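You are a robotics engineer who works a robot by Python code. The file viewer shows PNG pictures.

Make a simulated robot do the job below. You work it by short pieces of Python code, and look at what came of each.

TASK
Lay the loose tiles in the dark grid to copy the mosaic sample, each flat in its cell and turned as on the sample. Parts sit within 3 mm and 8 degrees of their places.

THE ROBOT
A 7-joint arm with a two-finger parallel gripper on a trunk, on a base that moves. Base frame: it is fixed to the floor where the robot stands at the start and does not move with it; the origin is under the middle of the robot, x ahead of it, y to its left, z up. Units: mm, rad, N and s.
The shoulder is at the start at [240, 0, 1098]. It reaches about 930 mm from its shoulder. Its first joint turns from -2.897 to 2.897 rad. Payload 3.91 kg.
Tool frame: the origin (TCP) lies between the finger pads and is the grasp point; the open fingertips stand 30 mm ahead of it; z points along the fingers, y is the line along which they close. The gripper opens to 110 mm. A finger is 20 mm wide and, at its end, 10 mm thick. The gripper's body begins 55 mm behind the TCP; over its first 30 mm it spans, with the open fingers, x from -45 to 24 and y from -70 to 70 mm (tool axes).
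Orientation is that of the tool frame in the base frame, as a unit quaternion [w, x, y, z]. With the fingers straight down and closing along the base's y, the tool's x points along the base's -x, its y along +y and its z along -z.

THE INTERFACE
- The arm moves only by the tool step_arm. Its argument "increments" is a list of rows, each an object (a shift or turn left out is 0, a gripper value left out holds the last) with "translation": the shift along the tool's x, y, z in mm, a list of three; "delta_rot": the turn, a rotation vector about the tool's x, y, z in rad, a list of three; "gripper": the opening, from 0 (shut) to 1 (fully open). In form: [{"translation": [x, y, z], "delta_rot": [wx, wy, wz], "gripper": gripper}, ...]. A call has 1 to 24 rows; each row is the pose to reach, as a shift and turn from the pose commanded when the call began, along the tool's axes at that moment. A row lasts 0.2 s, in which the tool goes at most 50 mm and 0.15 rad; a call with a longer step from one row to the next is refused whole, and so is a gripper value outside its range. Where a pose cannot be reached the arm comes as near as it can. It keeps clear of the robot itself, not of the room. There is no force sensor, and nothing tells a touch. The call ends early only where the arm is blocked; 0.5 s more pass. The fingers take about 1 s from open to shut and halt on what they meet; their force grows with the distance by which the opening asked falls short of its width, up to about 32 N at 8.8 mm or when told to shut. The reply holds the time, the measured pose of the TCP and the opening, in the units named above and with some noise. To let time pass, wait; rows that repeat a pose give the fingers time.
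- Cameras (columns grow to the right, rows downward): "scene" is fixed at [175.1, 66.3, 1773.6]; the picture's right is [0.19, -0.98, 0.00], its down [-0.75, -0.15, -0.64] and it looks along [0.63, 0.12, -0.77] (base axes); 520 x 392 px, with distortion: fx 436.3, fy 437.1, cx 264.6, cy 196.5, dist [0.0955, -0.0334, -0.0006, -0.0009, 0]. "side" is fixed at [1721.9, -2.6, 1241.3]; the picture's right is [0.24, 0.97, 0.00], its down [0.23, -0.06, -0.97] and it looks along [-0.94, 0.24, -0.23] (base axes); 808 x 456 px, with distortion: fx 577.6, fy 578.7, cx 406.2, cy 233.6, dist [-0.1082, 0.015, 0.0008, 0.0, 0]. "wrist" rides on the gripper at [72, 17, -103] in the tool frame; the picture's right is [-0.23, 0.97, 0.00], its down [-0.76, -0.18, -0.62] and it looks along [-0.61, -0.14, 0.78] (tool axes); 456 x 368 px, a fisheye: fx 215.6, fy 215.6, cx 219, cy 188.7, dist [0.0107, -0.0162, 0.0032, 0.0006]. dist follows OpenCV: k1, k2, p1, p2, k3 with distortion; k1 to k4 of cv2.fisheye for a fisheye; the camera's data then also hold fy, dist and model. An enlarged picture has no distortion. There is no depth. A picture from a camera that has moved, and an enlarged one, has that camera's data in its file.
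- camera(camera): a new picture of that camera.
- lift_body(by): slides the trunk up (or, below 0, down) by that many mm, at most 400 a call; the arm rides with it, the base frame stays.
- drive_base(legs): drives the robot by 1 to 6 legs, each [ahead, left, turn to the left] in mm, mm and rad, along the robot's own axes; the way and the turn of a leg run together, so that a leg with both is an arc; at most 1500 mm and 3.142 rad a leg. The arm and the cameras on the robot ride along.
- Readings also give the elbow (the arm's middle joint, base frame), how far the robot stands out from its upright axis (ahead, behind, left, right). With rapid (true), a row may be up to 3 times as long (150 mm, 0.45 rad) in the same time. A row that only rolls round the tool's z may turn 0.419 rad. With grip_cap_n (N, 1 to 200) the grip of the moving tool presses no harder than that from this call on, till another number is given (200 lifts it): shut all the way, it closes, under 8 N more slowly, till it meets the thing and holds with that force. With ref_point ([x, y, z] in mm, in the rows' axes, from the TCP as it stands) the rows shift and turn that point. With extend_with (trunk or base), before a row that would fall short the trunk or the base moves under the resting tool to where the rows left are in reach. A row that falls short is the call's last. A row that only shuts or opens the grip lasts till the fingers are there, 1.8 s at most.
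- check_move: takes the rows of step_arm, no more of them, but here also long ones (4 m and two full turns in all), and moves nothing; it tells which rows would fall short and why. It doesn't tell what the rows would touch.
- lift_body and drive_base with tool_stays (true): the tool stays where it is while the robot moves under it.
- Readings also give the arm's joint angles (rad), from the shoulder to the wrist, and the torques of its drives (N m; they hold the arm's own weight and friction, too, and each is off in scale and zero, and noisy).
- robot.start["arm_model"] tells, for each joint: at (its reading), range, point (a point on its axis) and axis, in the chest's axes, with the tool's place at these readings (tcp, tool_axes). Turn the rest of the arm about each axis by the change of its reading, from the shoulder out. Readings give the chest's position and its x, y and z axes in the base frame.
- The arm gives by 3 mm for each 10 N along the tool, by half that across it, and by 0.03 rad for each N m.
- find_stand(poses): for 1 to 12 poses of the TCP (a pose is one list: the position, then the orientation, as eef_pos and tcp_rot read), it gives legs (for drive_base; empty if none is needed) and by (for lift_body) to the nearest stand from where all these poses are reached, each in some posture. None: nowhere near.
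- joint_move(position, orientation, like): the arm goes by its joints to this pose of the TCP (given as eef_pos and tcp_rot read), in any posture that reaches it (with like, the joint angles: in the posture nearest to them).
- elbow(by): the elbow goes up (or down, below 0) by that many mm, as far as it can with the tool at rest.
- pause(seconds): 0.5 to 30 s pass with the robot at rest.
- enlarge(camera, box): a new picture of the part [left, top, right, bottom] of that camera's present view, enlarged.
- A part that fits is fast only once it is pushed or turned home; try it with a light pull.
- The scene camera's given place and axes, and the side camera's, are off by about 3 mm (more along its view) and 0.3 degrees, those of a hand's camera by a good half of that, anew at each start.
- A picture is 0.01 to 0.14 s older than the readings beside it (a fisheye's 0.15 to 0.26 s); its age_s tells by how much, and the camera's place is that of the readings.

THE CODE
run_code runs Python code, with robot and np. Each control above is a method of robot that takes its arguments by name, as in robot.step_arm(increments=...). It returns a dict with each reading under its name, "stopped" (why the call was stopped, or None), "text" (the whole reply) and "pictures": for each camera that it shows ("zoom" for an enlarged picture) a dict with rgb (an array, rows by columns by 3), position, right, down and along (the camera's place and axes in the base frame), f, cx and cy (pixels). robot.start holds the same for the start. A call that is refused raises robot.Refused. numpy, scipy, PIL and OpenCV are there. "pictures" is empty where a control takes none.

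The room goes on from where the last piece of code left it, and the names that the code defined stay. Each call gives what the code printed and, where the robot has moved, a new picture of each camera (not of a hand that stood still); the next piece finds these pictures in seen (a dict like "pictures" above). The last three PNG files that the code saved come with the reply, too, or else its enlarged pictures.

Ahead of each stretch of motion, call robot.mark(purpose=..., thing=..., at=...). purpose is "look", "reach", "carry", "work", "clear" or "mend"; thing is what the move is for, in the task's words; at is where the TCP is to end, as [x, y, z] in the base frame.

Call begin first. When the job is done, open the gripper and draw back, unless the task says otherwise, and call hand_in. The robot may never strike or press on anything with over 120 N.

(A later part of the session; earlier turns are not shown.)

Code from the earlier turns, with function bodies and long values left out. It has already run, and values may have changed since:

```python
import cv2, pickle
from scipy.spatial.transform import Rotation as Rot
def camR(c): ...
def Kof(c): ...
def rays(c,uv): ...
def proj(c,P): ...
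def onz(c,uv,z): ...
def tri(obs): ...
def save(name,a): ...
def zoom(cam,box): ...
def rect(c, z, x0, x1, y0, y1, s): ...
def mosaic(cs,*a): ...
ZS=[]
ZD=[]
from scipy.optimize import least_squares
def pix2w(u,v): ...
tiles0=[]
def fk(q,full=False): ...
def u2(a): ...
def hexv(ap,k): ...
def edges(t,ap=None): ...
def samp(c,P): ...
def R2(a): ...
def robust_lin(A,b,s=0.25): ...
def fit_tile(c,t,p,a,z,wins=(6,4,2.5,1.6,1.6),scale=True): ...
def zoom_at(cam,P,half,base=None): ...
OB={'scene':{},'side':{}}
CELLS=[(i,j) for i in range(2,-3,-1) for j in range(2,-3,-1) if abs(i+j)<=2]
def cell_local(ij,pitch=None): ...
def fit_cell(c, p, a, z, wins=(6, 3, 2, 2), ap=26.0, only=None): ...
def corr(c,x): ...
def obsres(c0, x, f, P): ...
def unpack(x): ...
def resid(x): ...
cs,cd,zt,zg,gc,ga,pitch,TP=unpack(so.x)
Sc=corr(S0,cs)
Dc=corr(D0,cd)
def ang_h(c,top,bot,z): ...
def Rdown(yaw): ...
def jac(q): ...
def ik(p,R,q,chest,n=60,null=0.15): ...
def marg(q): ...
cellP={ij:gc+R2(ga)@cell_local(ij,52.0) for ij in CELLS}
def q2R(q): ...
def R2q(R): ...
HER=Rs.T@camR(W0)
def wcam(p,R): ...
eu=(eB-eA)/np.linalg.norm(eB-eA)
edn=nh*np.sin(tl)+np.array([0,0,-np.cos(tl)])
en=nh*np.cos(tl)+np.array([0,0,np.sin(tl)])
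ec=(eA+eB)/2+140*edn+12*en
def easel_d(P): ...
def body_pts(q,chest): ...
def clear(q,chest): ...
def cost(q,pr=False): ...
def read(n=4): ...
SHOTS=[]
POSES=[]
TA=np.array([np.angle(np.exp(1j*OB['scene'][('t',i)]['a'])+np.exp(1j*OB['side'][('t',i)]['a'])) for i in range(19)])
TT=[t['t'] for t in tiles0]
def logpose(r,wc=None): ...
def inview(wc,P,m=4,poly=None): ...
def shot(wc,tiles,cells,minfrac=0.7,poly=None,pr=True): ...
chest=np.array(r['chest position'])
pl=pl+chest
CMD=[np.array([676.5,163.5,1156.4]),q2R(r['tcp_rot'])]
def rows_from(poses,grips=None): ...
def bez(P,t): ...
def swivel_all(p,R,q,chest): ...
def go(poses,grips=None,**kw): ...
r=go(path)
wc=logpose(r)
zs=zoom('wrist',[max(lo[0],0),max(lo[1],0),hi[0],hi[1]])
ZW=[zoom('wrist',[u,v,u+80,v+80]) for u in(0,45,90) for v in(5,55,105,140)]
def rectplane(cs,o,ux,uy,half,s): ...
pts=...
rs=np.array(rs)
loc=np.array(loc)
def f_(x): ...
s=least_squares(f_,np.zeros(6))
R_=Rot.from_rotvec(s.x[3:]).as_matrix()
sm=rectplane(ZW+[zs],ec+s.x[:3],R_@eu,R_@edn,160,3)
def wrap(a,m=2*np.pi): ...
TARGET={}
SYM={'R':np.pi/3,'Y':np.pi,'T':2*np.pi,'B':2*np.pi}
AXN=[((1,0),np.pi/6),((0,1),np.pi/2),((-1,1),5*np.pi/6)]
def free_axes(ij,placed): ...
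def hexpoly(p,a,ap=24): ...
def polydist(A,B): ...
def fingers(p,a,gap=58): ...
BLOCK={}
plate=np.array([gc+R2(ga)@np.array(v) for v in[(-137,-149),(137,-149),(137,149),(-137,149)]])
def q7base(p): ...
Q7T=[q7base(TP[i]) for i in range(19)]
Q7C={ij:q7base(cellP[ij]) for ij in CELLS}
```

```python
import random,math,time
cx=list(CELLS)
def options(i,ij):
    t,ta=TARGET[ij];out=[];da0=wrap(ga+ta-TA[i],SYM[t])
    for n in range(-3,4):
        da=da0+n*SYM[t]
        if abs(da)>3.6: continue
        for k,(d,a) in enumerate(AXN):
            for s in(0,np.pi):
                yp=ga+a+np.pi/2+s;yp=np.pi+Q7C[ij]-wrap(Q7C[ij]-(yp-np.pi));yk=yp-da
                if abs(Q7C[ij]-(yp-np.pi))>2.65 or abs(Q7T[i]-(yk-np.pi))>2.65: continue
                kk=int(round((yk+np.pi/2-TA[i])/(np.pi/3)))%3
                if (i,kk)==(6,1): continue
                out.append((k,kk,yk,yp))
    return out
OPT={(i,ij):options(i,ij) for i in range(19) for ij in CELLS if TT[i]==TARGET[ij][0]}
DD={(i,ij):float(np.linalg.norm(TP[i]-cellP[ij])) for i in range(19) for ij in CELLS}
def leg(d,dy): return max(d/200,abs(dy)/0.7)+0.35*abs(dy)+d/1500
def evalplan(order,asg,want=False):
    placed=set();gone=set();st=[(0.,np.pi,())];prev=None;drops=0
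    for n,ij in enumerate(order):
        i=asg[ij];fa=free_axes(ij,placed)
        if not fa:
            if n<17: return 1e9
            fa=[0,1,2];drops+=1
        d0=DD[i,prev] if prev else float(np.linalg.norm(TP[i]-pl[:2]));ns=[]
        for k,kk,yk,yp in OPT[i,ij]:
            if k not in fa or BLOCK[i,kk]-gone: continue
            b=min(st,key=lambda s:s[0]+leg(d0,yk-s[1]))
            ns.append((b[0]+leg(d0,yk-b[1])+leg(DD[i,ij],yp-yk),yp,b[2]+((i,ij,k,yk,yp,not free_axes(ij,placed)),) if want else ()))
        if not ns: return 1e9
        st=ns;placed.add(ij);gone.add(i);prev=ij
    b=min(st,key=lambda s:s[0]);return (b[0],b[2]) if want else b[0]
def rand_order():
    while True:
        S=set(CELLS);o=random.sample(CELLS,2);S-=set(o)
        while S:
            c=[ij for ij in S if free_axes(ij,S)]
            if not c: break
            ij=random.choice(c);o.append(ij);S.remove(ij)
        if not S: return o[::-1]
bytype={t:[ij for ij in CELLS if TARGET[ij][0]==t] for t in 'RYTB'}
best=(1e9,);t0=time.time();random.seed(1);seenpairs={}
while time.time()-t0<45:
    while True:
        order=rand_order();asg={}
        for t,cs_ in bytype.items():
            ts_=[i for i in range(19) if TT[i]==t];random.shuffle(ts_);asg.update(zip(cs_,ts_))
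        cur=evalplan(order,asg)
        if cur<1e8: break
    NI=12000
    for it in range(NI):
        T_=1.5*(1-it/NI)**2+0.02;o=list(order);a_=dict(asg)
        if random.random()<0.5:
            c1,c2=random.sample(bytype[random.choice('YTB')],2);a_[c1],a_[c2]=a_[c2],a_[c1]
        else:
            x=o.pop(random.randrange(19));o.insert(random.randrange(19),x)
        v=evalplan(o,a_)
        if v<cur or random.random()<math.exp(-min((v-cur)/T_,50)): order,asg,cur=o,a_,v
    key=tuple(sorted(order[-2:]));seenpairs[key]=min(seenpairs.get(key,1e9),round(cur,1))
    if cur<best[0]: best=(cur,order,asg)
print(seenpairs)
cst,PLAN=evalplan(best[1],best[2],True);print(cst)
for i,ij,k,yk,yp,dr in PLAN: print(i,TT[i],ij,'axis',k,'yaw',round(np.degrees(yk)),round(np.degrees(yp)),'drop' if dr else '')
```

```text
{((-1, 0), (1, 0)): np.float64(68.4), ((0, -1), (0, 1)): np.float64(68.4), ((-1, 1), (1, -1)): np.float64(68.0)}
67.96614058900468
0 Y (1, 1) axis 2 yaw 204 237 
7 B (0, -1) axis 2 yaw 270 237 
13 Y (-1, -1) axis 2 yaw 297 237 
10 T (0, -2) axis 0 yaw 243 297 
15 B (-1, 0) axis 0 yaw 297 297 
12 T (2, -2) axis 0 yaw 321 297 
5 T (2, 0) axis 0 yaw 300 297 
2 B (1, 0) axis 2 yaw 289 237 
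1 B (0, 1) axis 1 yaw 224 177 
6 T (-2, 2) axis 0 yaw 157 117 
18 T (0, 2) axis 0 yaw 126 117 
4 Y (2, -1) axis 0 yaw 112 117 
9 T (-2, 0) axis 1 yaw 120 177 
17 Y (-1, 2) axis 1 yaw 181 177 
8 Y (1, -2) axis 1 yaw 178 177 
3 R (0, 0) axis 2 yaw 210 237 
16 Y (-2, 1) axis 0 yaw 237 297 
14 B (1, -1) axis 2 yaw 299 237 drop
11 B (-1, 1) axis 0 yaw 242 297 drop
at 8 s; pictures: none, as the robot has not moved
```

```python
def timed(curve,R0,R1,vmax=44,wmax=0.14,amax=22,v0=8,v1=6,rot_span=(0,1)):
    # curve: dense points; returns rows (p,R) with eased speed
    curve=np.asarray(curve);s=np.r_[0,np.cumsum(np.linalg.norm(np.diff(curve,axis=0),axis=1))];L=s[-1]
    rv=R1 if np.ndim(R1)==1 else Rot.from_matrix(R1@R0.T).as_rotvec();ang=np.linalg.norm(rv)
    u=np.clip((s/L-rot_span[0])/(rot_span[1]-rot_span[0]),0,1)
    ds=np.maximum(np.diff(s),1e-9);du=np.diff(u)*ang
    tg=np.diff(curve,axis=0)/ds[:,None];kap=np.r_[0,np.linalg.norm(np.diff(tg,axis=0),axis=1)/ds[1:]]
    v=np.minimum(vmax,wmax*ds/np.maximum(du,1e-12));v=np.minimum(v,np.sqrt(amax/np.maximum(kap,1e-9)))
    v[0]=min(v[0],v0);v[-1]=min(v[-1],v1)
    for k in range(1,len(v)): v[k]=min(v[k],np.sqrt(v[k-1]**2+2*amax*ds[k]))
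    for k in range(len(v)-2,-1,-1): v[k]=min(v[k],np.sqrt(v[k+1]**2+2*amax*0.6*ds[k]))
    t=np.r_[0,np.cumsum(ds/v)];n=int(np.ceil(t[-1]));tt=np.arange(1,n+1)*t[-1]/n
    P=np.stack([np.interp(tt,t,curve[:,k]) for k in range(3)],1);U=np.interp(tt,t,u)
    return [(p,Rot.from_rotvec(rv*w).as_matrix()@R0) for p,w in zip(P,U)]
i,ij,k,yk,yp,dr=PLAN[0]
hov=np.r_[TP[i]+[-1.5,-2.5],zt+30+30]
cur=[bez([CMD[0],[760,660,1270],[800,440,1270],[1060,430,1120],hov],t) for t in np.linspace(0,1,200)]
path=timed(cur,CMD[1],Rdown(yk),rot_span=(0.1,0.92));print(len(path))
q=np.array(r['joint angles'])
for p,R in path:
    q,e=ik(p,R,q,chest,n=25);al=swivel_all(p,R,q,chest)+[q]
    print(p.round(),q,round(e,1),np.round([min(clear(a,chest)[0] for a in al),clear(q,chest)[0]]))
print(robot.check_move(increments=rows_from(path))['text'])
```

```text
20
[ 810.  895. 1219.] [-0.647  2.021 -1.492  0.834  1.274 -1.817  1.346] 0.0 [ 59. 101.]
[ 804.  865. 1225.] [-0.527  2.021 -1.409  1.017  1.284 -1.869  1.412] 0.0 [ 76. 109.]
[ 798.  823. 1233.] [-0.382  2.035 -1.337  1.21   1.345 -1.91   1.471] 0.0 [109. 114.]
[ 795.  781. 1239.] [-0.245  2.05  -1.272  1.347  1.44  -1.927  1.482] 0.0 [87. 87.]
[ 795.  738. 1243.] [-0.109  2.061 -1.211  1.46   1.533 -1.931  1.472] 0.0 [71. 71.]
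[ 798.  695. 1245.] [ 0.025  2.064 -1.153  1.55   1.616 -1.927  1.441] 0.0 [72. 72.]
[ 806.  652. 1244.] [ 0.157  2.058 -1.105  1.618  1.688 -1.916  1.387] 0.0 [87. 87.]
[ 818.  611. 1240.] [ 0.282  2.043 -1.074  1.664  1.746 -1.9    1.308] 0.0 [66. 66.]
[ 836.  573. 1232.] [ 0.392  2.023 -1.065  1.686  1.786 -1.879  1.209] 0.0 [56. 56.]
[ 858.  538. 1219.] [ 0.479  1.998 -1.08   1.682  1.808 -1.856  1.095] 0.0 [57. 57.]
[ 885.  509. 1202.] [ 0.537  1.971 -1.119  1.652  1.813 -1.833  0.974] 0.0 [65. 65.]
[ 914.  486. 1181.] [ 0.565  1.945 -1.175  1.598  1.807 -1.809  0.852] 0.0 [74. 74.]
[ 945.  467. 1156.] [ 0.566  1.918 -1.241  1.524  1.794 -1.787  0.733] 0.0 [86. 86.]
[ 975.  454. 1128.] [ 0.544  1.891 -1.313  1.432  1.779 -1.766  0.619] 0.0 [90. 90.]
[1004.  446. 1097.] [ 0.503  1.861 -1.387  1.326  1.764 -1.745  0.509] 0.0 [83. 83.]
[1030.  441. 1063.] [ 0.449  1.826 -1.46   1.21   1.752 -1.724  0.404] 0.0 [80. 80.]
[1051.  439. 1026.] [ 0.389  1.785 -1.527  1.094  1.742 -1.704  0.309] 0.0 [87. 87.]
[1063.  440.  995.] [ 0.364  1.748 -1.567  1.053  1.723 -1.662  0.282] 0.0 [96. 96.]
[1066.  442.  974.] [ 0.357  1.723 -1.588  1.045  1.711 -1.632  0.277] 0.0 [102. 102.]
[1067.  442.  965.] [ 0.356  1.713 -1.597  1.047  1.707 -1.619  0.278] 0.0 [105. 105.]
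every row is in reach
at 8 s; pictures: scene, wrist, side
```

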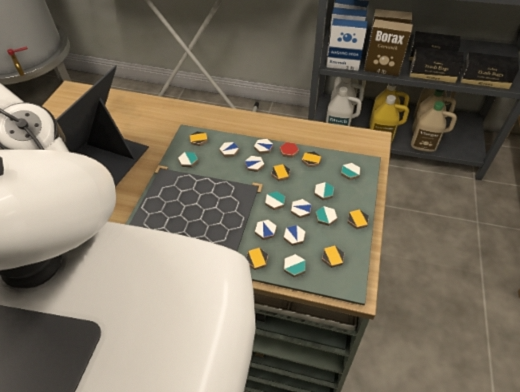

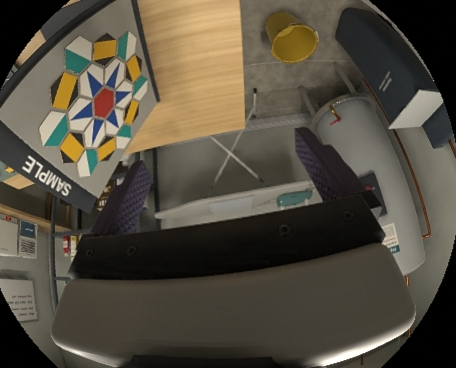

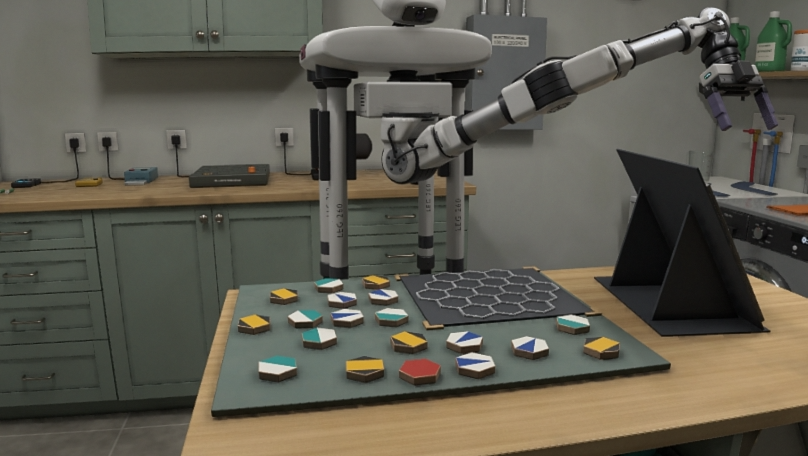

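```python
robot.mark(purpose='reach',thing='yellow tile',at=[float(hov[0]),float(hov[1]),float(zt+24)])
r=go(path,[None]*8+[62/110]*12);print(r['text'])
wc=logpose(r);print('cmd',CMD[0],Rot.from_matrix(POSES[-1][1]@CMD[1].T).as_rotvec())
e,R,cp,CR=POSES[-1];print(R.T@(cp-e),Rot.from_matrix(HER.T@R.T@CR).as_rotvec())
free2=np.array([(20,70),(100,8),(340,8),(435,90),(445,200),(385,185),(300,192),(160,212),(60,225),(8,190)],np.float32)
o=shot(wc,range(19),CELLS,poly=free2,minfrac=0.55)
zw=zoom('wrist',[130,40,320,230]);zd=zoom_at('side',[*hov[:2],930],70,base=Dc)
save('a.png',zw['rgb']);save('b.png',zd['rgb'])
```

```text
time_s: 12.3
eef_pos: [1067.5, 444.2, 964.3]
tcp_rot: [0.0, -0.204, 0.979, 0.001]
finger_gap: 61.9
joint angles: [0.351, 1.62, -1.442, 1.045, 1.548, -1.707, 0.284]
joint torques: [-0.05, 24.82, 8.45, 0.19, -0.04, 0.14, 0.06]
elbow: [770.4, 242.7, 1124.3]
joints allow a turn about the tool's z of: [2.618, -3.142]
trunk travel left (down, up): [-613.0, 69.0]
robot x, y, heading: [180.2, 331.8, 0.006]
stands out: [937.0, 340.0, 340.0, 340.0]
chest position: [322.9, 331.7, 1099.6]
chest axes: [[1.0, 0.0014, -0.0001], [-0.0014, 1.0, 0.0], [0.0001, 0.0, 1.0]]
cmd [1067.133  442.347  965.398] [ 0.002  0.    -0.004]
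[  72.726   16.197 -103.098] [-0.    -0.001 -0.001]
t 0 [-0.604 -2.587] -0.1 23.03 1.0
t 1 [-0.27  0.98] -0.19 23.0 1.0
t 2 [-1.086  2.418] -0.1 23.06 1.0
t 6 [ 1.227 -0.985] -0.08 22.82 1.0
at 12 s; pictures: scene, wrist, side, a.png, b.png
```

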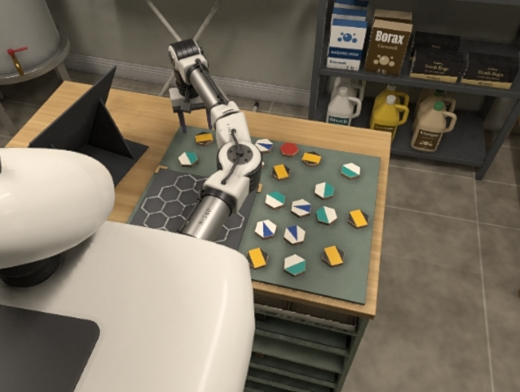

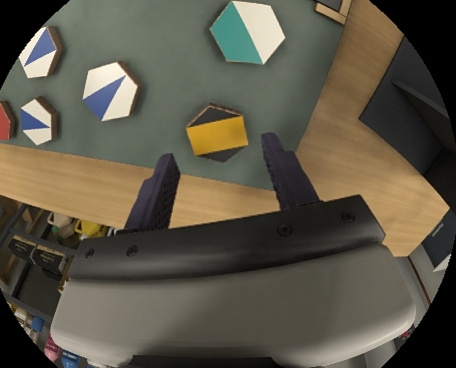

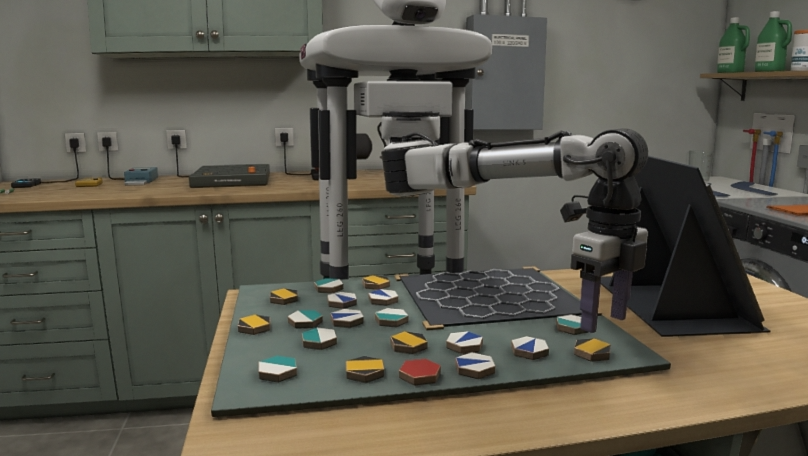

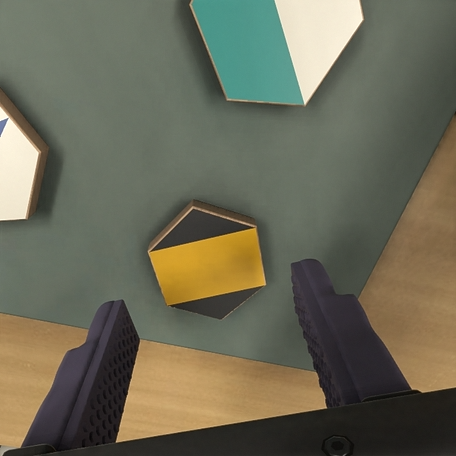

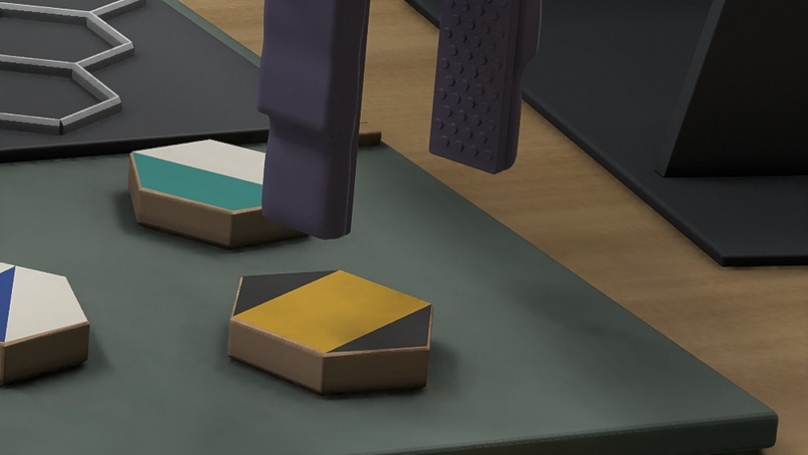

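```python
def landmark(k,i): return np.r_[TP[i],zt] if k=='t' else np.r_[cellP[i],zg]
def pnp(wc,o,prior=True):
    # true camera pose in the map frame: correction x (shift, rotvec) to the given pose
    def f(x):
        r=[]
        for (k,i),ob in o.items():
            P=ob.get('P',landmark(k,i));r+=list(obsres(wc,x,ob,P)/0.12)
            ar=wrap(ob['a']+x[5]-ob.get('A',TA[i] if k=='t' else ga+np.pi/2),np.pi/3);r.append(ar/0.004)
        return np.r_[r,x[:3]/4,x[3:]/0.006]
    s=least_squares(f,np.zeros(6),x_scale=[1,1,1,.01,.01,.01],loss='soft_l1')
    return s.x,np.sqrt(np.diag(np.linalg.inv(s.jac.T@s.jac))),np.std(s.fun[:-6])*0.12
for w,o in SHOTS:
    x,sd,rms=pnp(w,o);print(x[:3],np.degrees(x[3:]),'sd',sd[:3],np.degrees(sd[3:]),round(rms,3))
# fingertip corners in the side zoom
zc=corr(zd,cd);e,R,cp,CR=POSES[-1]
for v in[(10,31,30),(-10,31,30),(10,-31,30),(-10,-31,30),(10,-41,30),(-10,-41,30),(-10,41,30)]: print(v,proj(zc,e+R@np.array(v)))
print('px per mm',zc['f']/((e-zc['position'])@zc['along']),proj(zc,[*TP[0],zt]))
zd2=zoom_at('side',[*hov[:2],935],42,base=Dc);zc2=corr(zd2,cd)
im=cv2.resize(zd['rgb'],None,fx=2,fy=2,interpolation=cv2.INTER_CUBIC).astype(float);im=(255*(im/255)**0.6).astype(np.uint8)
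for sy in(1,-1):
    P=np.array([e+R@np.array(v) for v in[(10,31*sy,30),(-10,31*sy,30),(-10,41*sy,30),(10,41*sy,30)]]);cv2.polylines(im,[np.round(proj(zc,P)*2+.5).astype(np.int32)],True,(0,255,0),1)
save('a.png',im[100:700,400:1200])
```

```text
[0.671 0.769 2.622] [ 0.1   -0.042  0.184] sd [0.373 0.275 0.235] [0.033 0.059 0.017] 0.057
[-0.903  0.365  3.521] [0.115 0.013 0.172] sd [0.871 0.387 0.396] [0.116 0.291 0.043] 0.339
(10, 31, 30) [[424.182 155.965]]
(-10, 31, 30) [[492.568 178.954]]
(10, -31, 30) [[281.325 212.336]]
(-10, -31, 30) [[350.115 237.556]]
(10, -41, 30) [[257.019 221.927]]
(-10, -41, 30) [[325.853 247.537]]
(-10, 41, 30) [[514.334 170.   ]]
px per mm 3.9488924152008433 [[383.74  301.978]]
at 12 s; pictures: a.png
```

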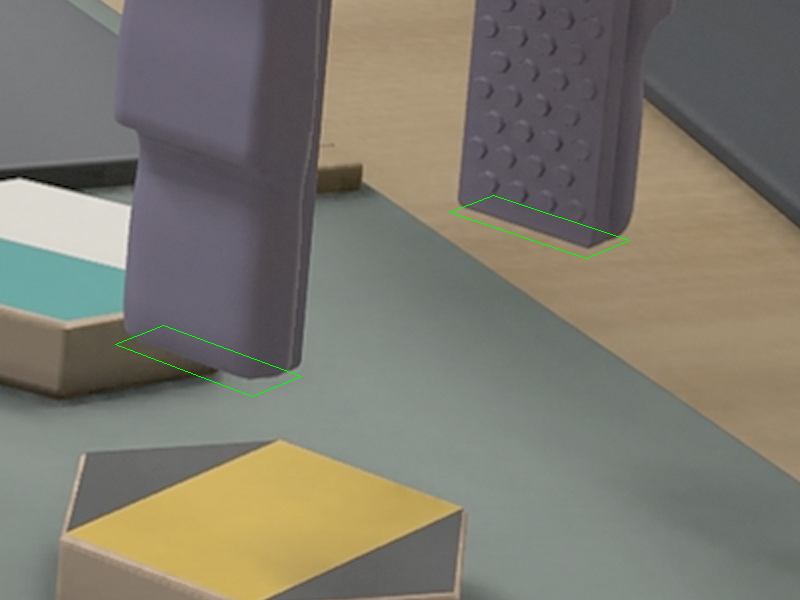

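```python
wc2=robot.camera(camera='wrist')['pictures']['wrist'];print(wc2['position']-wc['position'],Rot.from_matrix(camR(wc2)@camR(wc).T).as_rotvec())
SHOTS.pop();o=shot(wc2,range(19),CELLS,poly=free2,minfrac=0.55)
x,sd,rms=pnp(wc2,o);print(x[:3],np.degrees(x[3:]),'sd',sd[:3],np.degrees(sd[3:]),round(rms,3))
def show_fit(z,t,f,name='a.png',s=8):
    p=f['p'];im,_=rect(z,f['z'],p[0]-36,p[0]+36,p[1]-36,p[1]+36,s);im=im.copy()
    for e0,e1,_ in edges(t,f['ap']):
        A=[(R2(f['a'])@e+p) for e in(e0,e1)];A=[(int(round((p[1]+36-a[1])*s*16)),int(round((p[0]+36-a[0])*s*16))) for a in A]
        cv2.line(im,A[0],A[1],(0,255,0),1,cv2.LINE_AA,4)
    save(name,im)
z=zoom_at('wrist',[*TP[0],zt],38,base=wc2);show_fit(z,'Y',o[('t',0)])
```

```text
[0. 0. 0.] [-0.  0. -0.]
t 0 [-0.604 -2.586] -0.1 23.03 1.0
t 1 [-0.271  0.98 ] -0.19 23.0 1.0
t 2 [-1.086  2.42 ] -0.09 23.06 1.0
t 6 [ 1.227 -0.986] -0.08 22.82 1.0
[-0.901  0.367  3.521] [0.114 0.013 0.172] sd [0.871 0.387 0.396] [0.116 0.291 0.043] 0.339
at 12 s; pictures: a.png
```

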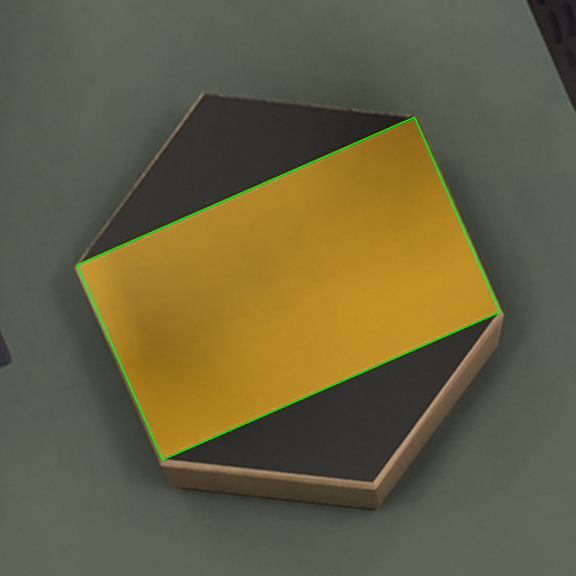

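```python
for i_ in(0,6,1):
    for cam,cx_ in(('scene',cs),('side',cd)):
        z=corr(zoom_at(cam,[*TP[i_],zt],42),cx_);f=fit_tile(z,TT[i_],TP[i_],TA[i_],zt)
        print(i_,cam,None if f is None else (f['p']-TP[i_],f['frac'],f['ap']))
for (k_,i_),ob in o.items(): print(i_,obsres(wc2,x,ob,landmark(k_,i_)))
for half in(30,38,50,70):
    z=zoom_at('wrist',[*TP[0],zt],half,base=wc2);f=fit_tile(z,'Y',TP[0],TA[0],zt);print(half,z['f'],z['cx'],z['cy'],z['rgb'].shape,f['p']-TP[0],f['ap'])
f=fit_tile(wc2,'Y',TP[0],TA[0],zt);print(f['p']-TP[0],f['ap'])
for i_ in(6,1,2):
    f=fit_tile(wc2,TT[i_],TP[i_],TA[i_],zt);print(i_,f['p']-TP[i_],f['ap'])
save('dummy.png',np.zeros((8,8,3)))
```

```text
0 scene (array([-4.845, -2.132]), 0.46875, np.float64(23.511305311983755))
0 side (array([-4.841, -2.13 ]), 0.46825396825396826, np.float64(23.409586151368526))
6 scene (array([0.065, 0.1  ]), 1.0, np.float64(23.376827631535605))
6 side (array([-0.109, -0.027]), 0.6896551724137931, np.float64(23.336120048525117))
1 scene (array([-2.229, -6.996]), 0.091324200913242, np.float64(26.56072806990344))
1 side (array([ 0.073, -0.042]), 1.0, np.float64(23.408056917236816))
0 [-0.06   1.386  0.084]
1 [-0.016 -0.097  0.045]
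2 [-0.009  0.017 -0.023]
6 [ 0.048 -0.074 -0.012]
30 1072.2 203.3 513.7 (456, 456, 3) [-0.687 -2.645] 22.97163040099067
38 828.2 203.4 462.5 (456, 456, 3) [-0.604 -2.585] 23.027352093593553
50 606.6 197.5 421.3 (456, 456, 3) [-0.674 -2.649] 23.009385487418854
70 403.3 189.1 390.2 (456, 456, 3) [-0.701 -2.705] 23.02635895333923
[-1.044 -3.154] 23.010906320776805
6 [ 1.08  -1.241] 22.71315552936064
1 [-0.586  0.738] 23.072465561204677
2 [-1.475  2.284] 23.174753855868715
at 12 s; pictures: dummy.png
```

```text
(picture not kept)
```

```python
print(TP[0],TP[6],tiles0[0],OB['scene'][('t',0)]['p'],CMD[0])
p=TP[0];A=(p[0]-120,p[0]+60,p[1]-70,p[1]+70,2.5)
ims=[mosaic([corr(z,cs) for z in ZS],zt,*A),mosaic([corr(z,cd) for z in ZD],zt,*A)]
ims.append(rect(corr(zoom_at('scene',[p[0]-30,p[1],zt],100),cs),zt,*A)[0]);ims.append(rect(corr(zoom_at('side',[p[0]-30,p[1],zt],100),cd),zt,*A)[0])
ims.append(rect(robot.camera(camera='wrist')['pictures']['wrist'],zt,*A)[0])
for im in ims: cv2.drawMarker(im,(175,150),(255,0,0),cv2.MARKER_CROSS,30,1)
save('a.png',np.concatenate(ims,1))
```

```text
[1068.633  444.847] [980.424 449.119] {'t': 'Y', 'p': array([1073. ,  440.5]), 'a': np.float64(-1.1354430516425942)} [1073.178  440.942] [1067.133  442.347  965.398]
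at 12 s; pictures: a.png
```

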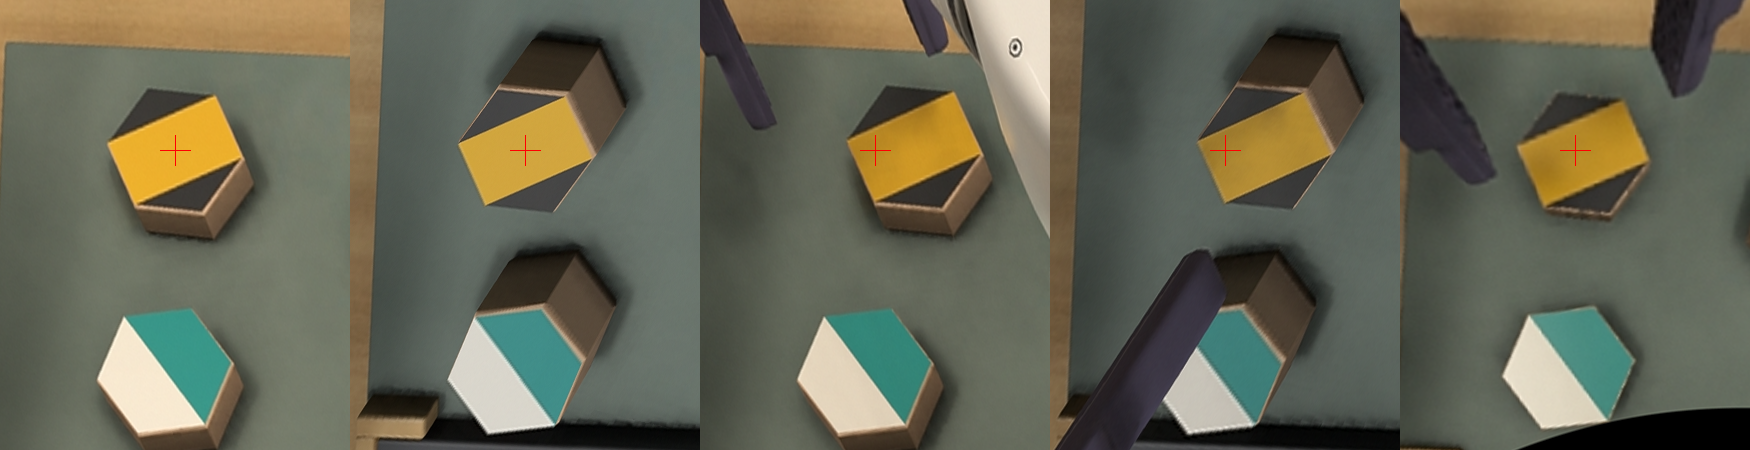

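```python
r=robot.pause(seconds=0.6);print(r['text'])
wc=logpose(r);print(wc['position'],wc['age_s'])
ims=[rect(corr(zoom_at('scene',[p[0]-30,p[1],zt],100),cs),zt,*A)[0],rect(corr(zoom_at('side',[p[0]-30,p[1],zt],100),cd),zt,*A)[0],rect(wc,zt,*A)[0]]
for im in ims: cv2.drawMarker(im,(175,150),(255,0,0),cv2.MARKER_CROSS,30,1)
save('a.png',np.concatenate(ims,1))
```

```text
time_s: 12.9
eef_pos: [1067.6, 445.6, 964.9]
tcp_rot: [0.001, -0.204, 0.979, 0.0]
finger_gap: 61.9
joint angles: [0.351, 1.62, -1.442, 1.045, 1.548, -1.705, 0.284]
joint torques: [0.16, 24.89, 8.4, 0.15, 0.0, -0.02, 0.07]
elbow: [770.4, 242.7, 1124.3]
trunk travel left (down, up): [-613.0, 69.0]
robot x, y, heading: [180.2, 331.9, 0.006]
stands out: [937.0, 340.0, 340.0, 340.0]
chest position: [322.8, 331.7, 1099.6]
chest axes: [[1.0, 0.0014, 0.0], [-0.0014, 1.0, 0.0], [0.0, 0.0, 1.0]]
[ 994.1  430.  1067.9] 0.172
at 13 s; pictures: scene, wrist, side, a.png
```

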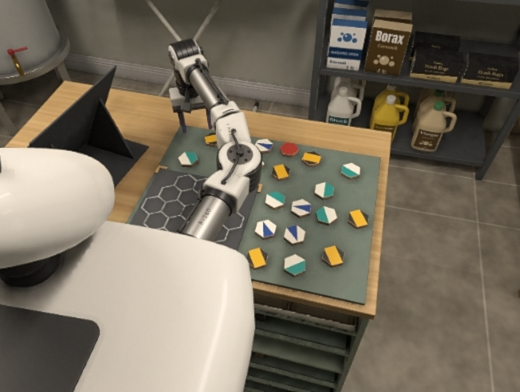

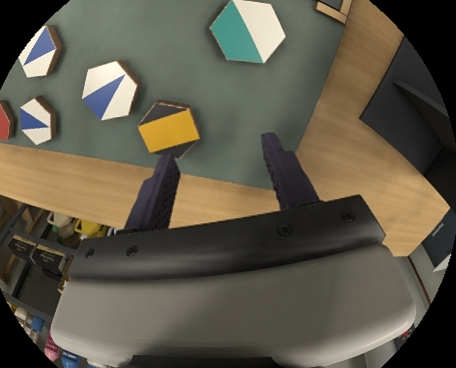

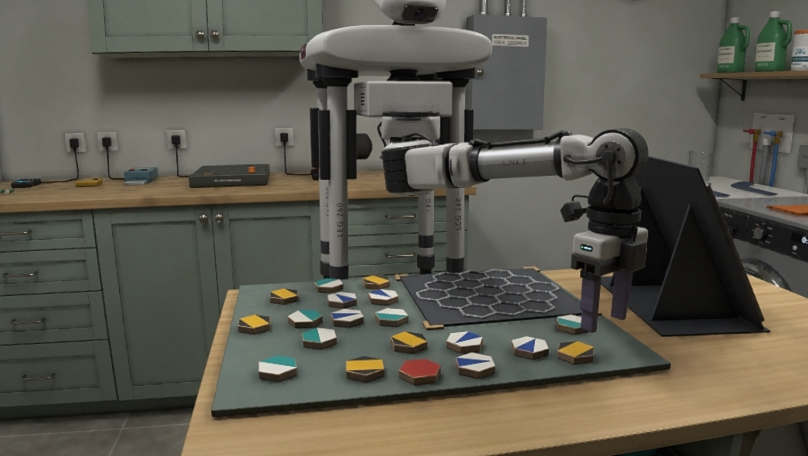

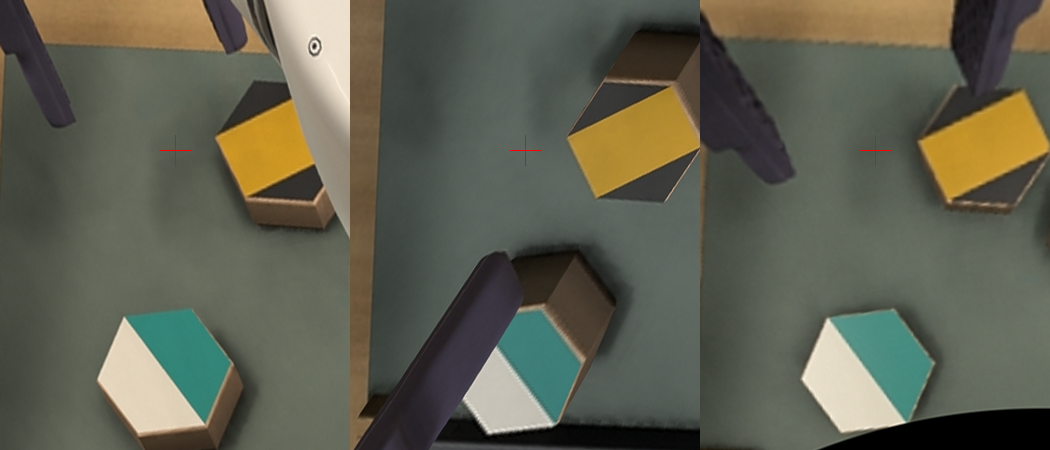

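```python
def meas_side(t,p,a,z,wins=(6,4,2.5,1.6,1.6),half=42):
    return fit_tile(corr(zoom_at('side',[*p,z],half,base=Dc),cd),t,p,a,z,wins)
def meas_scene(t,p,a,z,wins=(6,4,2.5,1.6,1.6),half=42):
    return fit_tile(corr(zoom_at('scene',[*p,z],half,base=Sc),cs),t,p,a,z,wins)
TP=TP.copy();TP_start=TP.copy()
f=meas_side('Y',TP[0]+[3,-43],TA[0],zt);print(f);TP[0]=f['p'];TA[0]=f['a']
for i_ in range(1,19):
    f=meas_side(TT[i_],TP[i_],TA[i_],zt);print(i_,f['p']-TP[i_],round(f['frac'],2),end=' | ')
SHOTS.pop();o=shot(wc,range(19),CELLS,poly=free2,minfrac=0.55)
x,sd,rms=pnp(wc,o);print(x[:3],np.degrees(x[3:]),'sd',sd[:3],np.degrees(sd[3:]),round(rms,3))
for k_ in range(3):
    F=fingers(TP[0],TA[0]+k_*np.pi/3,60);print(k_,min(polydist(f,hexpoly(TP[1],TA[1])) for f in F))
    F=fingers(TP[1],TA[1]+k_*np.pi/3,60)
print(np.degrees(TA[0]),np.degrees(PLAN[0][3]))
save('dummy.png',np.zeros((8,8,3)))
```

```text
{'p': array([1072.33 ,  401.359]), 'a': np.float64(-1.1160543421268354), 'ap': np.float64(23.39565210579169), 'z': np.float64(905.398167690989), 'rms': 0.01831477704513452, 'frac': 1.0}
1 [ 0.08  -0.044] 1.0 | 2 [0.044 0.002] 1.0 | 3 [-0.117  0.058] 1.0 | 4 [0.057 0.008] 1.0 | 5 [0.044 0.051] 1.0 | 6 [-0.088 -0.037] 0.7 | 7 [ 0.072 -0.034] 1.0 | 8 [ 0.066 -0.057] 1.0 | 9 [-0.131 -0.032] 1.0 | 10 [ 0.04  -0.099] 1.0 | 11 [-0.087  0.024] 1.0 | 12 [0.013 0.06 ] 1.0 | 13 [ 0.017 -0.008] 1.0 | 14 [0.124 0.007] 1.0 | 15 [0.017 0.013] 1.0 | 16 [-0.009  0.004] 1.0 | 17 [-0.002  0.024] 1.0 | 18 [ 0.052 -0.067] 1.0 | t 0 [-1.256 -0.082] -0.08 23.18 1.0
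t 1 [-0.89   0.519] -0.18 23.18 1.0
t 2 [-1.451  1.276] -0.09 23.24 1.0
t 6 [ 0.103 -0.661] -0.07 23.01 1.0
[ 0.147 -0.13   2.275] [ 0.179 -0.002  0.135] sd [0.833 0.355 0.357] [0.115 0.279 0.044] 0.035
0 16.00253051223639
1 20.580219658571075
2 -4.83129733408405
-63.945203511117306 203.74887124269392
at 13 s; pictures: dummy.png
```

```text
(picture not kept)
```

```python
ZFLOOR=zg-5.0;ZTOP=ZFLOOR+12.0
def yaw_of(R): return np.arctan2(R[1,0],R[0,0])
def Rz(a): return Rot.from_rotvec([0,0,a]).as_matrix()
def near(a,ref,m=2*np.pi): return ref+wrap(a-ref,m)
def descend(tgt,yaw,v1=4,vmax=20):
    p0=CMD[0];top=np.r_[tgt[:2],p0[2]]
    cur=[bez([p0,top,top-[0,0,0.3*(p0[2]-tgt[2])],tgt],t) for t in np.linspace(0,1,100)]
    return timed(cur,CMD[1],np.array([0,0,wrap(yaw-yaw_of(CMD[1]))]),vmax=vmax,amax=12,v0=6,v1=v1,rot_span=(0,0.6))
CMD[0]=np.array([1067.5,445.1,965.6]);CMD[1]=Rz(-0.003)@CMD[1]
yk0=near(TA[0]+np.pi/2,PLAN[0][3],np.pi/3);print(np.degrees(yk0))
tgt=np.r_[TP[0],zt+24];path=descend(tgt,yk0)
for p,R in path: print(p,np.degrees(yaw_of(R)).round(1))
robot.mark(purpose='reach',thing='yellow tile',at=[float(v) for v in tgt])
r=go(path);print(r['eef_pos'],r['finger_gap'])
f=meas_side('Y',TP[0],TA[0],zt);print(f)
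zd=zoom_at('side',[*TP[0],910],55,base=Dc);save('a.png',zd['rgb'])
zw=zoom('wrist',[150,80,290,220]);save('b.png',zw['rgb'])
```

```text
206.05479648888266
[1068.437  436.612  965.441] -155.9
[1070.217  420.497  963.659] -154.9
[1071.661  407.421  957.606] -154.1
[1072.251  402.072  945.937] -153.9
[1072.328  401.379  934.982] -153.9
[1072.33   401.359  929.398] -153.9
[1072.4, 400.1, 929.7] 61.9
{'p': array([1072.351,  401.336]), 'a': np.float64(-1.1153650964716628), 'ap': np.float64(23.415594066500272), 'z': np.float64(905.398167690989), 'rms': 0.009766541010231868, 'frac': 0.6904761904761905}
at 15 s; pictures: scene, wrist, side, a.png, b.png
```

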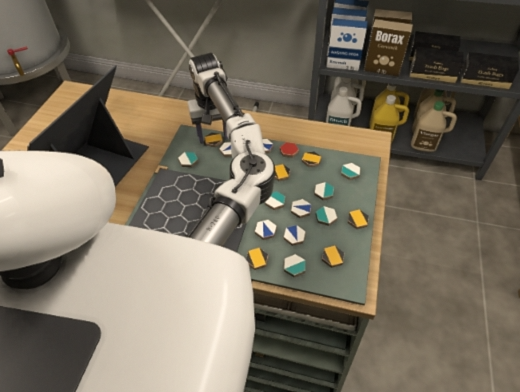

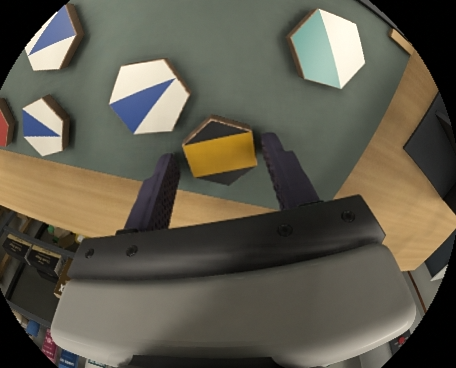

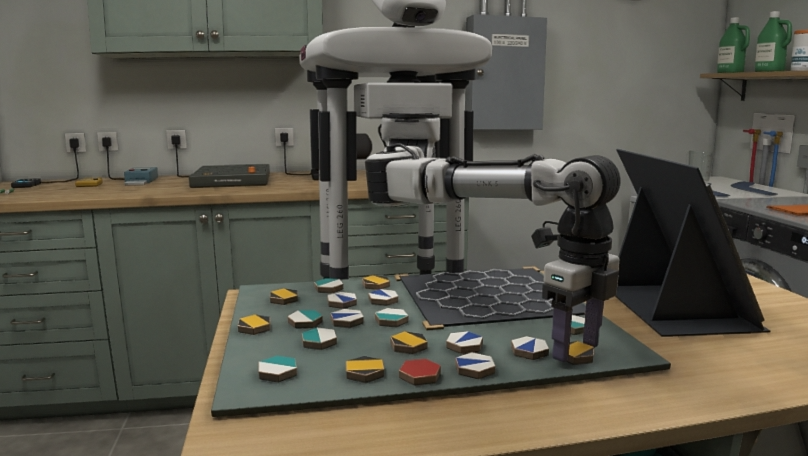

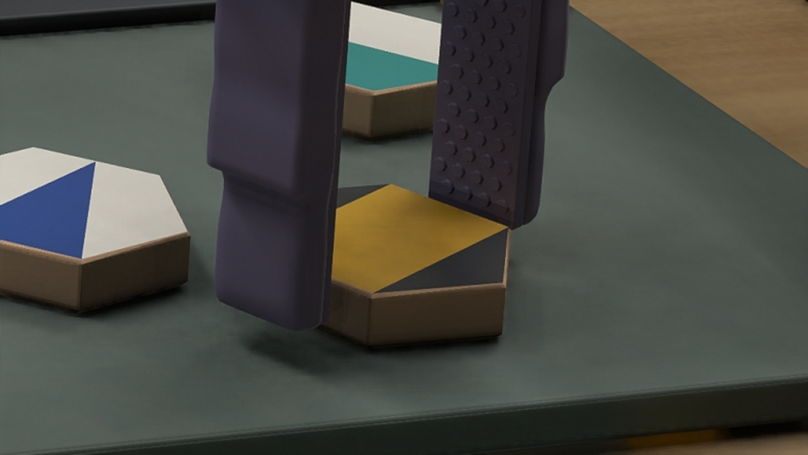

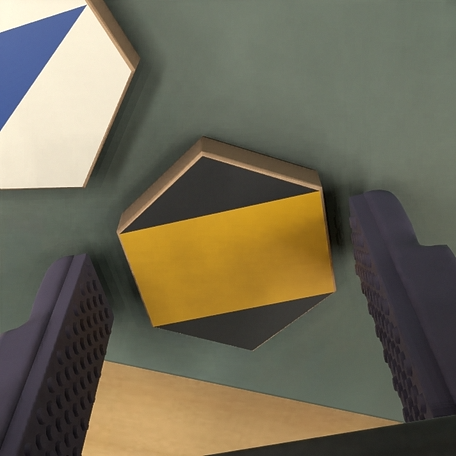

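```python
wc=logpose(r);o=shot(wc,range(19),CELLS,poly=free2,minfrac=0.55)
x,sd,rms=pnp(wc,o);print(x[:3],np.degrees(x[3:]),'sd',sd[:3],np.degrees(sd[3:]),round(rms,3))
ct=corr(wc,x);print('cam',ct['position'],'HE',CMD[1].T@(ct['position']-CMD[0]))
def overlay(zd,p,R,gap,name,box=None,extra=None):
    zc=corr(zd,cd);im=cv2.resize(zd['rgb'],None,fx=2,fy=2,interpolation=cv2.INTER_CUBIC).astype(float);im=(255*(np.clip(im,0,255)/255)**0.55).astype(np.uint8)
    for sy in(1,-1):
        P=np.array([p+R@np.array(v) for v in[(10,gap/2*sy,30),(-10,gap/2*sy,30),(-10,(gap/2+10)*sy,30),(10,(gap/2+10)*sy,30)]]);cv2.polylines(im,[np.round(proj(zc,P)*2+.5).astype(np.int32)],True,(0,255,0),1)
    uv=proj(zc,p+R@np.array([0,0,30]))[0]*2;u,v=int(uv[0]),int(uv[1])
    save(name,im[max(v-280,0):v+240,max(u-420,0):u+420]);print('px/mm',2*zc['f']/((p-zc['position'])@zc['along']))
overlay(zd,CMD[0],CMD[1],62,'a.png')
```

```text
t 0 [-2.286  0.144] -0.05 23.01 1.0
t 1 [-1.659  1.183] -0.15 23.02 1.0
t 2 [-2.442  2.639] -0.08 23.07 1.0
t 6 [-0.202 -0.977] -0.12 22.79 1.0
[ 1.139 -0.955  2.801] [0.171 0.141 0.128] sd [0.591 0.312 0.205] [0.113 0.242 0.045] 0.041
cam [1000.039  382.845 1035.501] HE [  73.077   15.12  -106.103]
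px/mm 10.173882149320779
at 15 s; pictures: a.png
```

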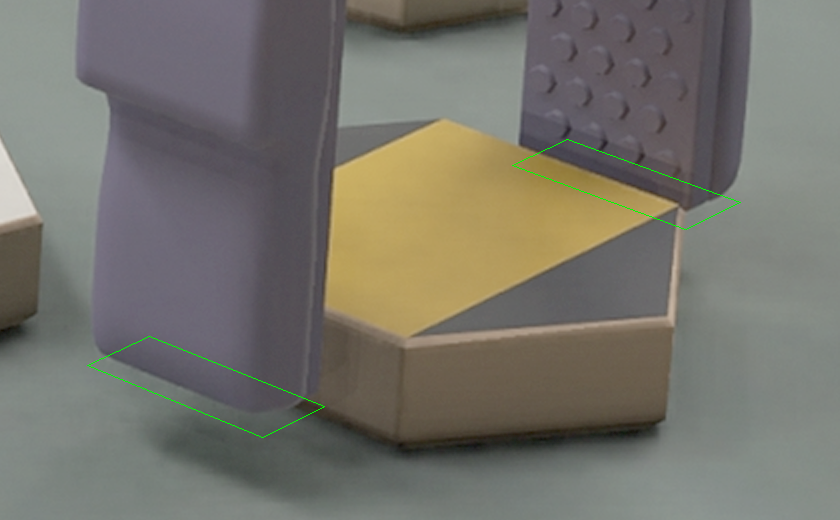

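```python
HE=np.array([73.1,15.2,-104.3])
CMD[0]=ct['position']-CMD[1]@HE;print(CMD[0])
GRIP=42/110;OPEN=58/110
tgt=np.r_[TP[0],zt+24]
r=go([(tgt,CMD[1]),(tgt,CMD[1])],[None,GRIP]);print(r['text'])
wc=logpose(r);o=shot(wc,range(1,19),CELLS,poly=free2,minfrac=0.55)
x,sd,rms=pnp(wc,o);print(x[:3],np.degrees(x[3:]),'sd',sd[:3],np.degrees(sd[3:]),round(rms,3))
ct=corr(wc,x);print('cam',ct['position'],'tcp',ct['position']-CMD[1]@HE,CMD[0])
f=meas_side('Y',TP[0],TA[0],zt);print(f)
zd=zoom_at('side',[*TP[0],910],55,base=Dc);overlay(zd,CMD[0],CMD[1],47,'a.png')
zw=zoom('wrist',[160,95,280,215]);save('b.png',zw['rgb'])
f=fit_tile(corr(zw,x),'Y',TP[0],TA[0],zt);print(f)
```

```text
[1072.386  401.298  931.201]
time_s: 15.6
eef_pos: [1072.8, 400.7, 928.8]
tcp_rot: [0.001, -0.226, 0.974, 0.0]
finger_gap: 47.1
joint angles: [0.433, 1.581, -1.477, 1.073, 1.534, -1.656, 0.187]
joint torques: [0.27, 24.19, 8.51, 0.01, -0.04, -0.06, 0.06]
elbow: [764.2, 214.1, 1101.7]
joints allow a turn about the tool's z of: [2.793, -3.142]
trunk travel left (down, up): [-613.0, 69.0]
robot x, y, heading: [180.2, 331.9, 0.006]
stands out: [941.0, 340.0, 340.0, 340.0]
chest position: [321.3, 332.5, 1095.4]
chest axes: [[1.0, 0.0014, 0.0], [-0.0014, 1.0, 0.0], [0.0, 0.0, 1.0]]
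t 1 [-1.619  0.683] -0.15 22.85 1.0
t 2 [-2.706  2.957] -0.08 22.86 1.0
t 6 [ 0.226 -2.089] -0.14 22.68 1.0
[0.531 0.087 3.531] [0.075 0.03  0.135] sd [0.727 0.422 0.199] [0.165 0.317 0.044] 0.024
cam [ 999.931  383.287 1033.431] tcp [1072.279  401.74   929.131] [1072.33   401.359  929.398]
{'p': array([1073.04 ,  399.918]), 'a': np.float64(-1.1141007415783777), 'ap': np.float64(23.411377575315676), 'z': np.float64(905.398167690989), 'rms': 0.011295475860407068, 'frac': 0.5714285714285714}
px/mm 10.173882149320779
{'p': array([1073.049,  400.246]), 'a': np.float64(-1.1138987412561472), 'ap': np.float64(23.483259475127383), 'z': np.float64(905.398167690989), 'rms': 0.009341336177083277, 'frac': 1.0}
at 16 s; pictures: scene, wrist, side, a.png, b.png
```

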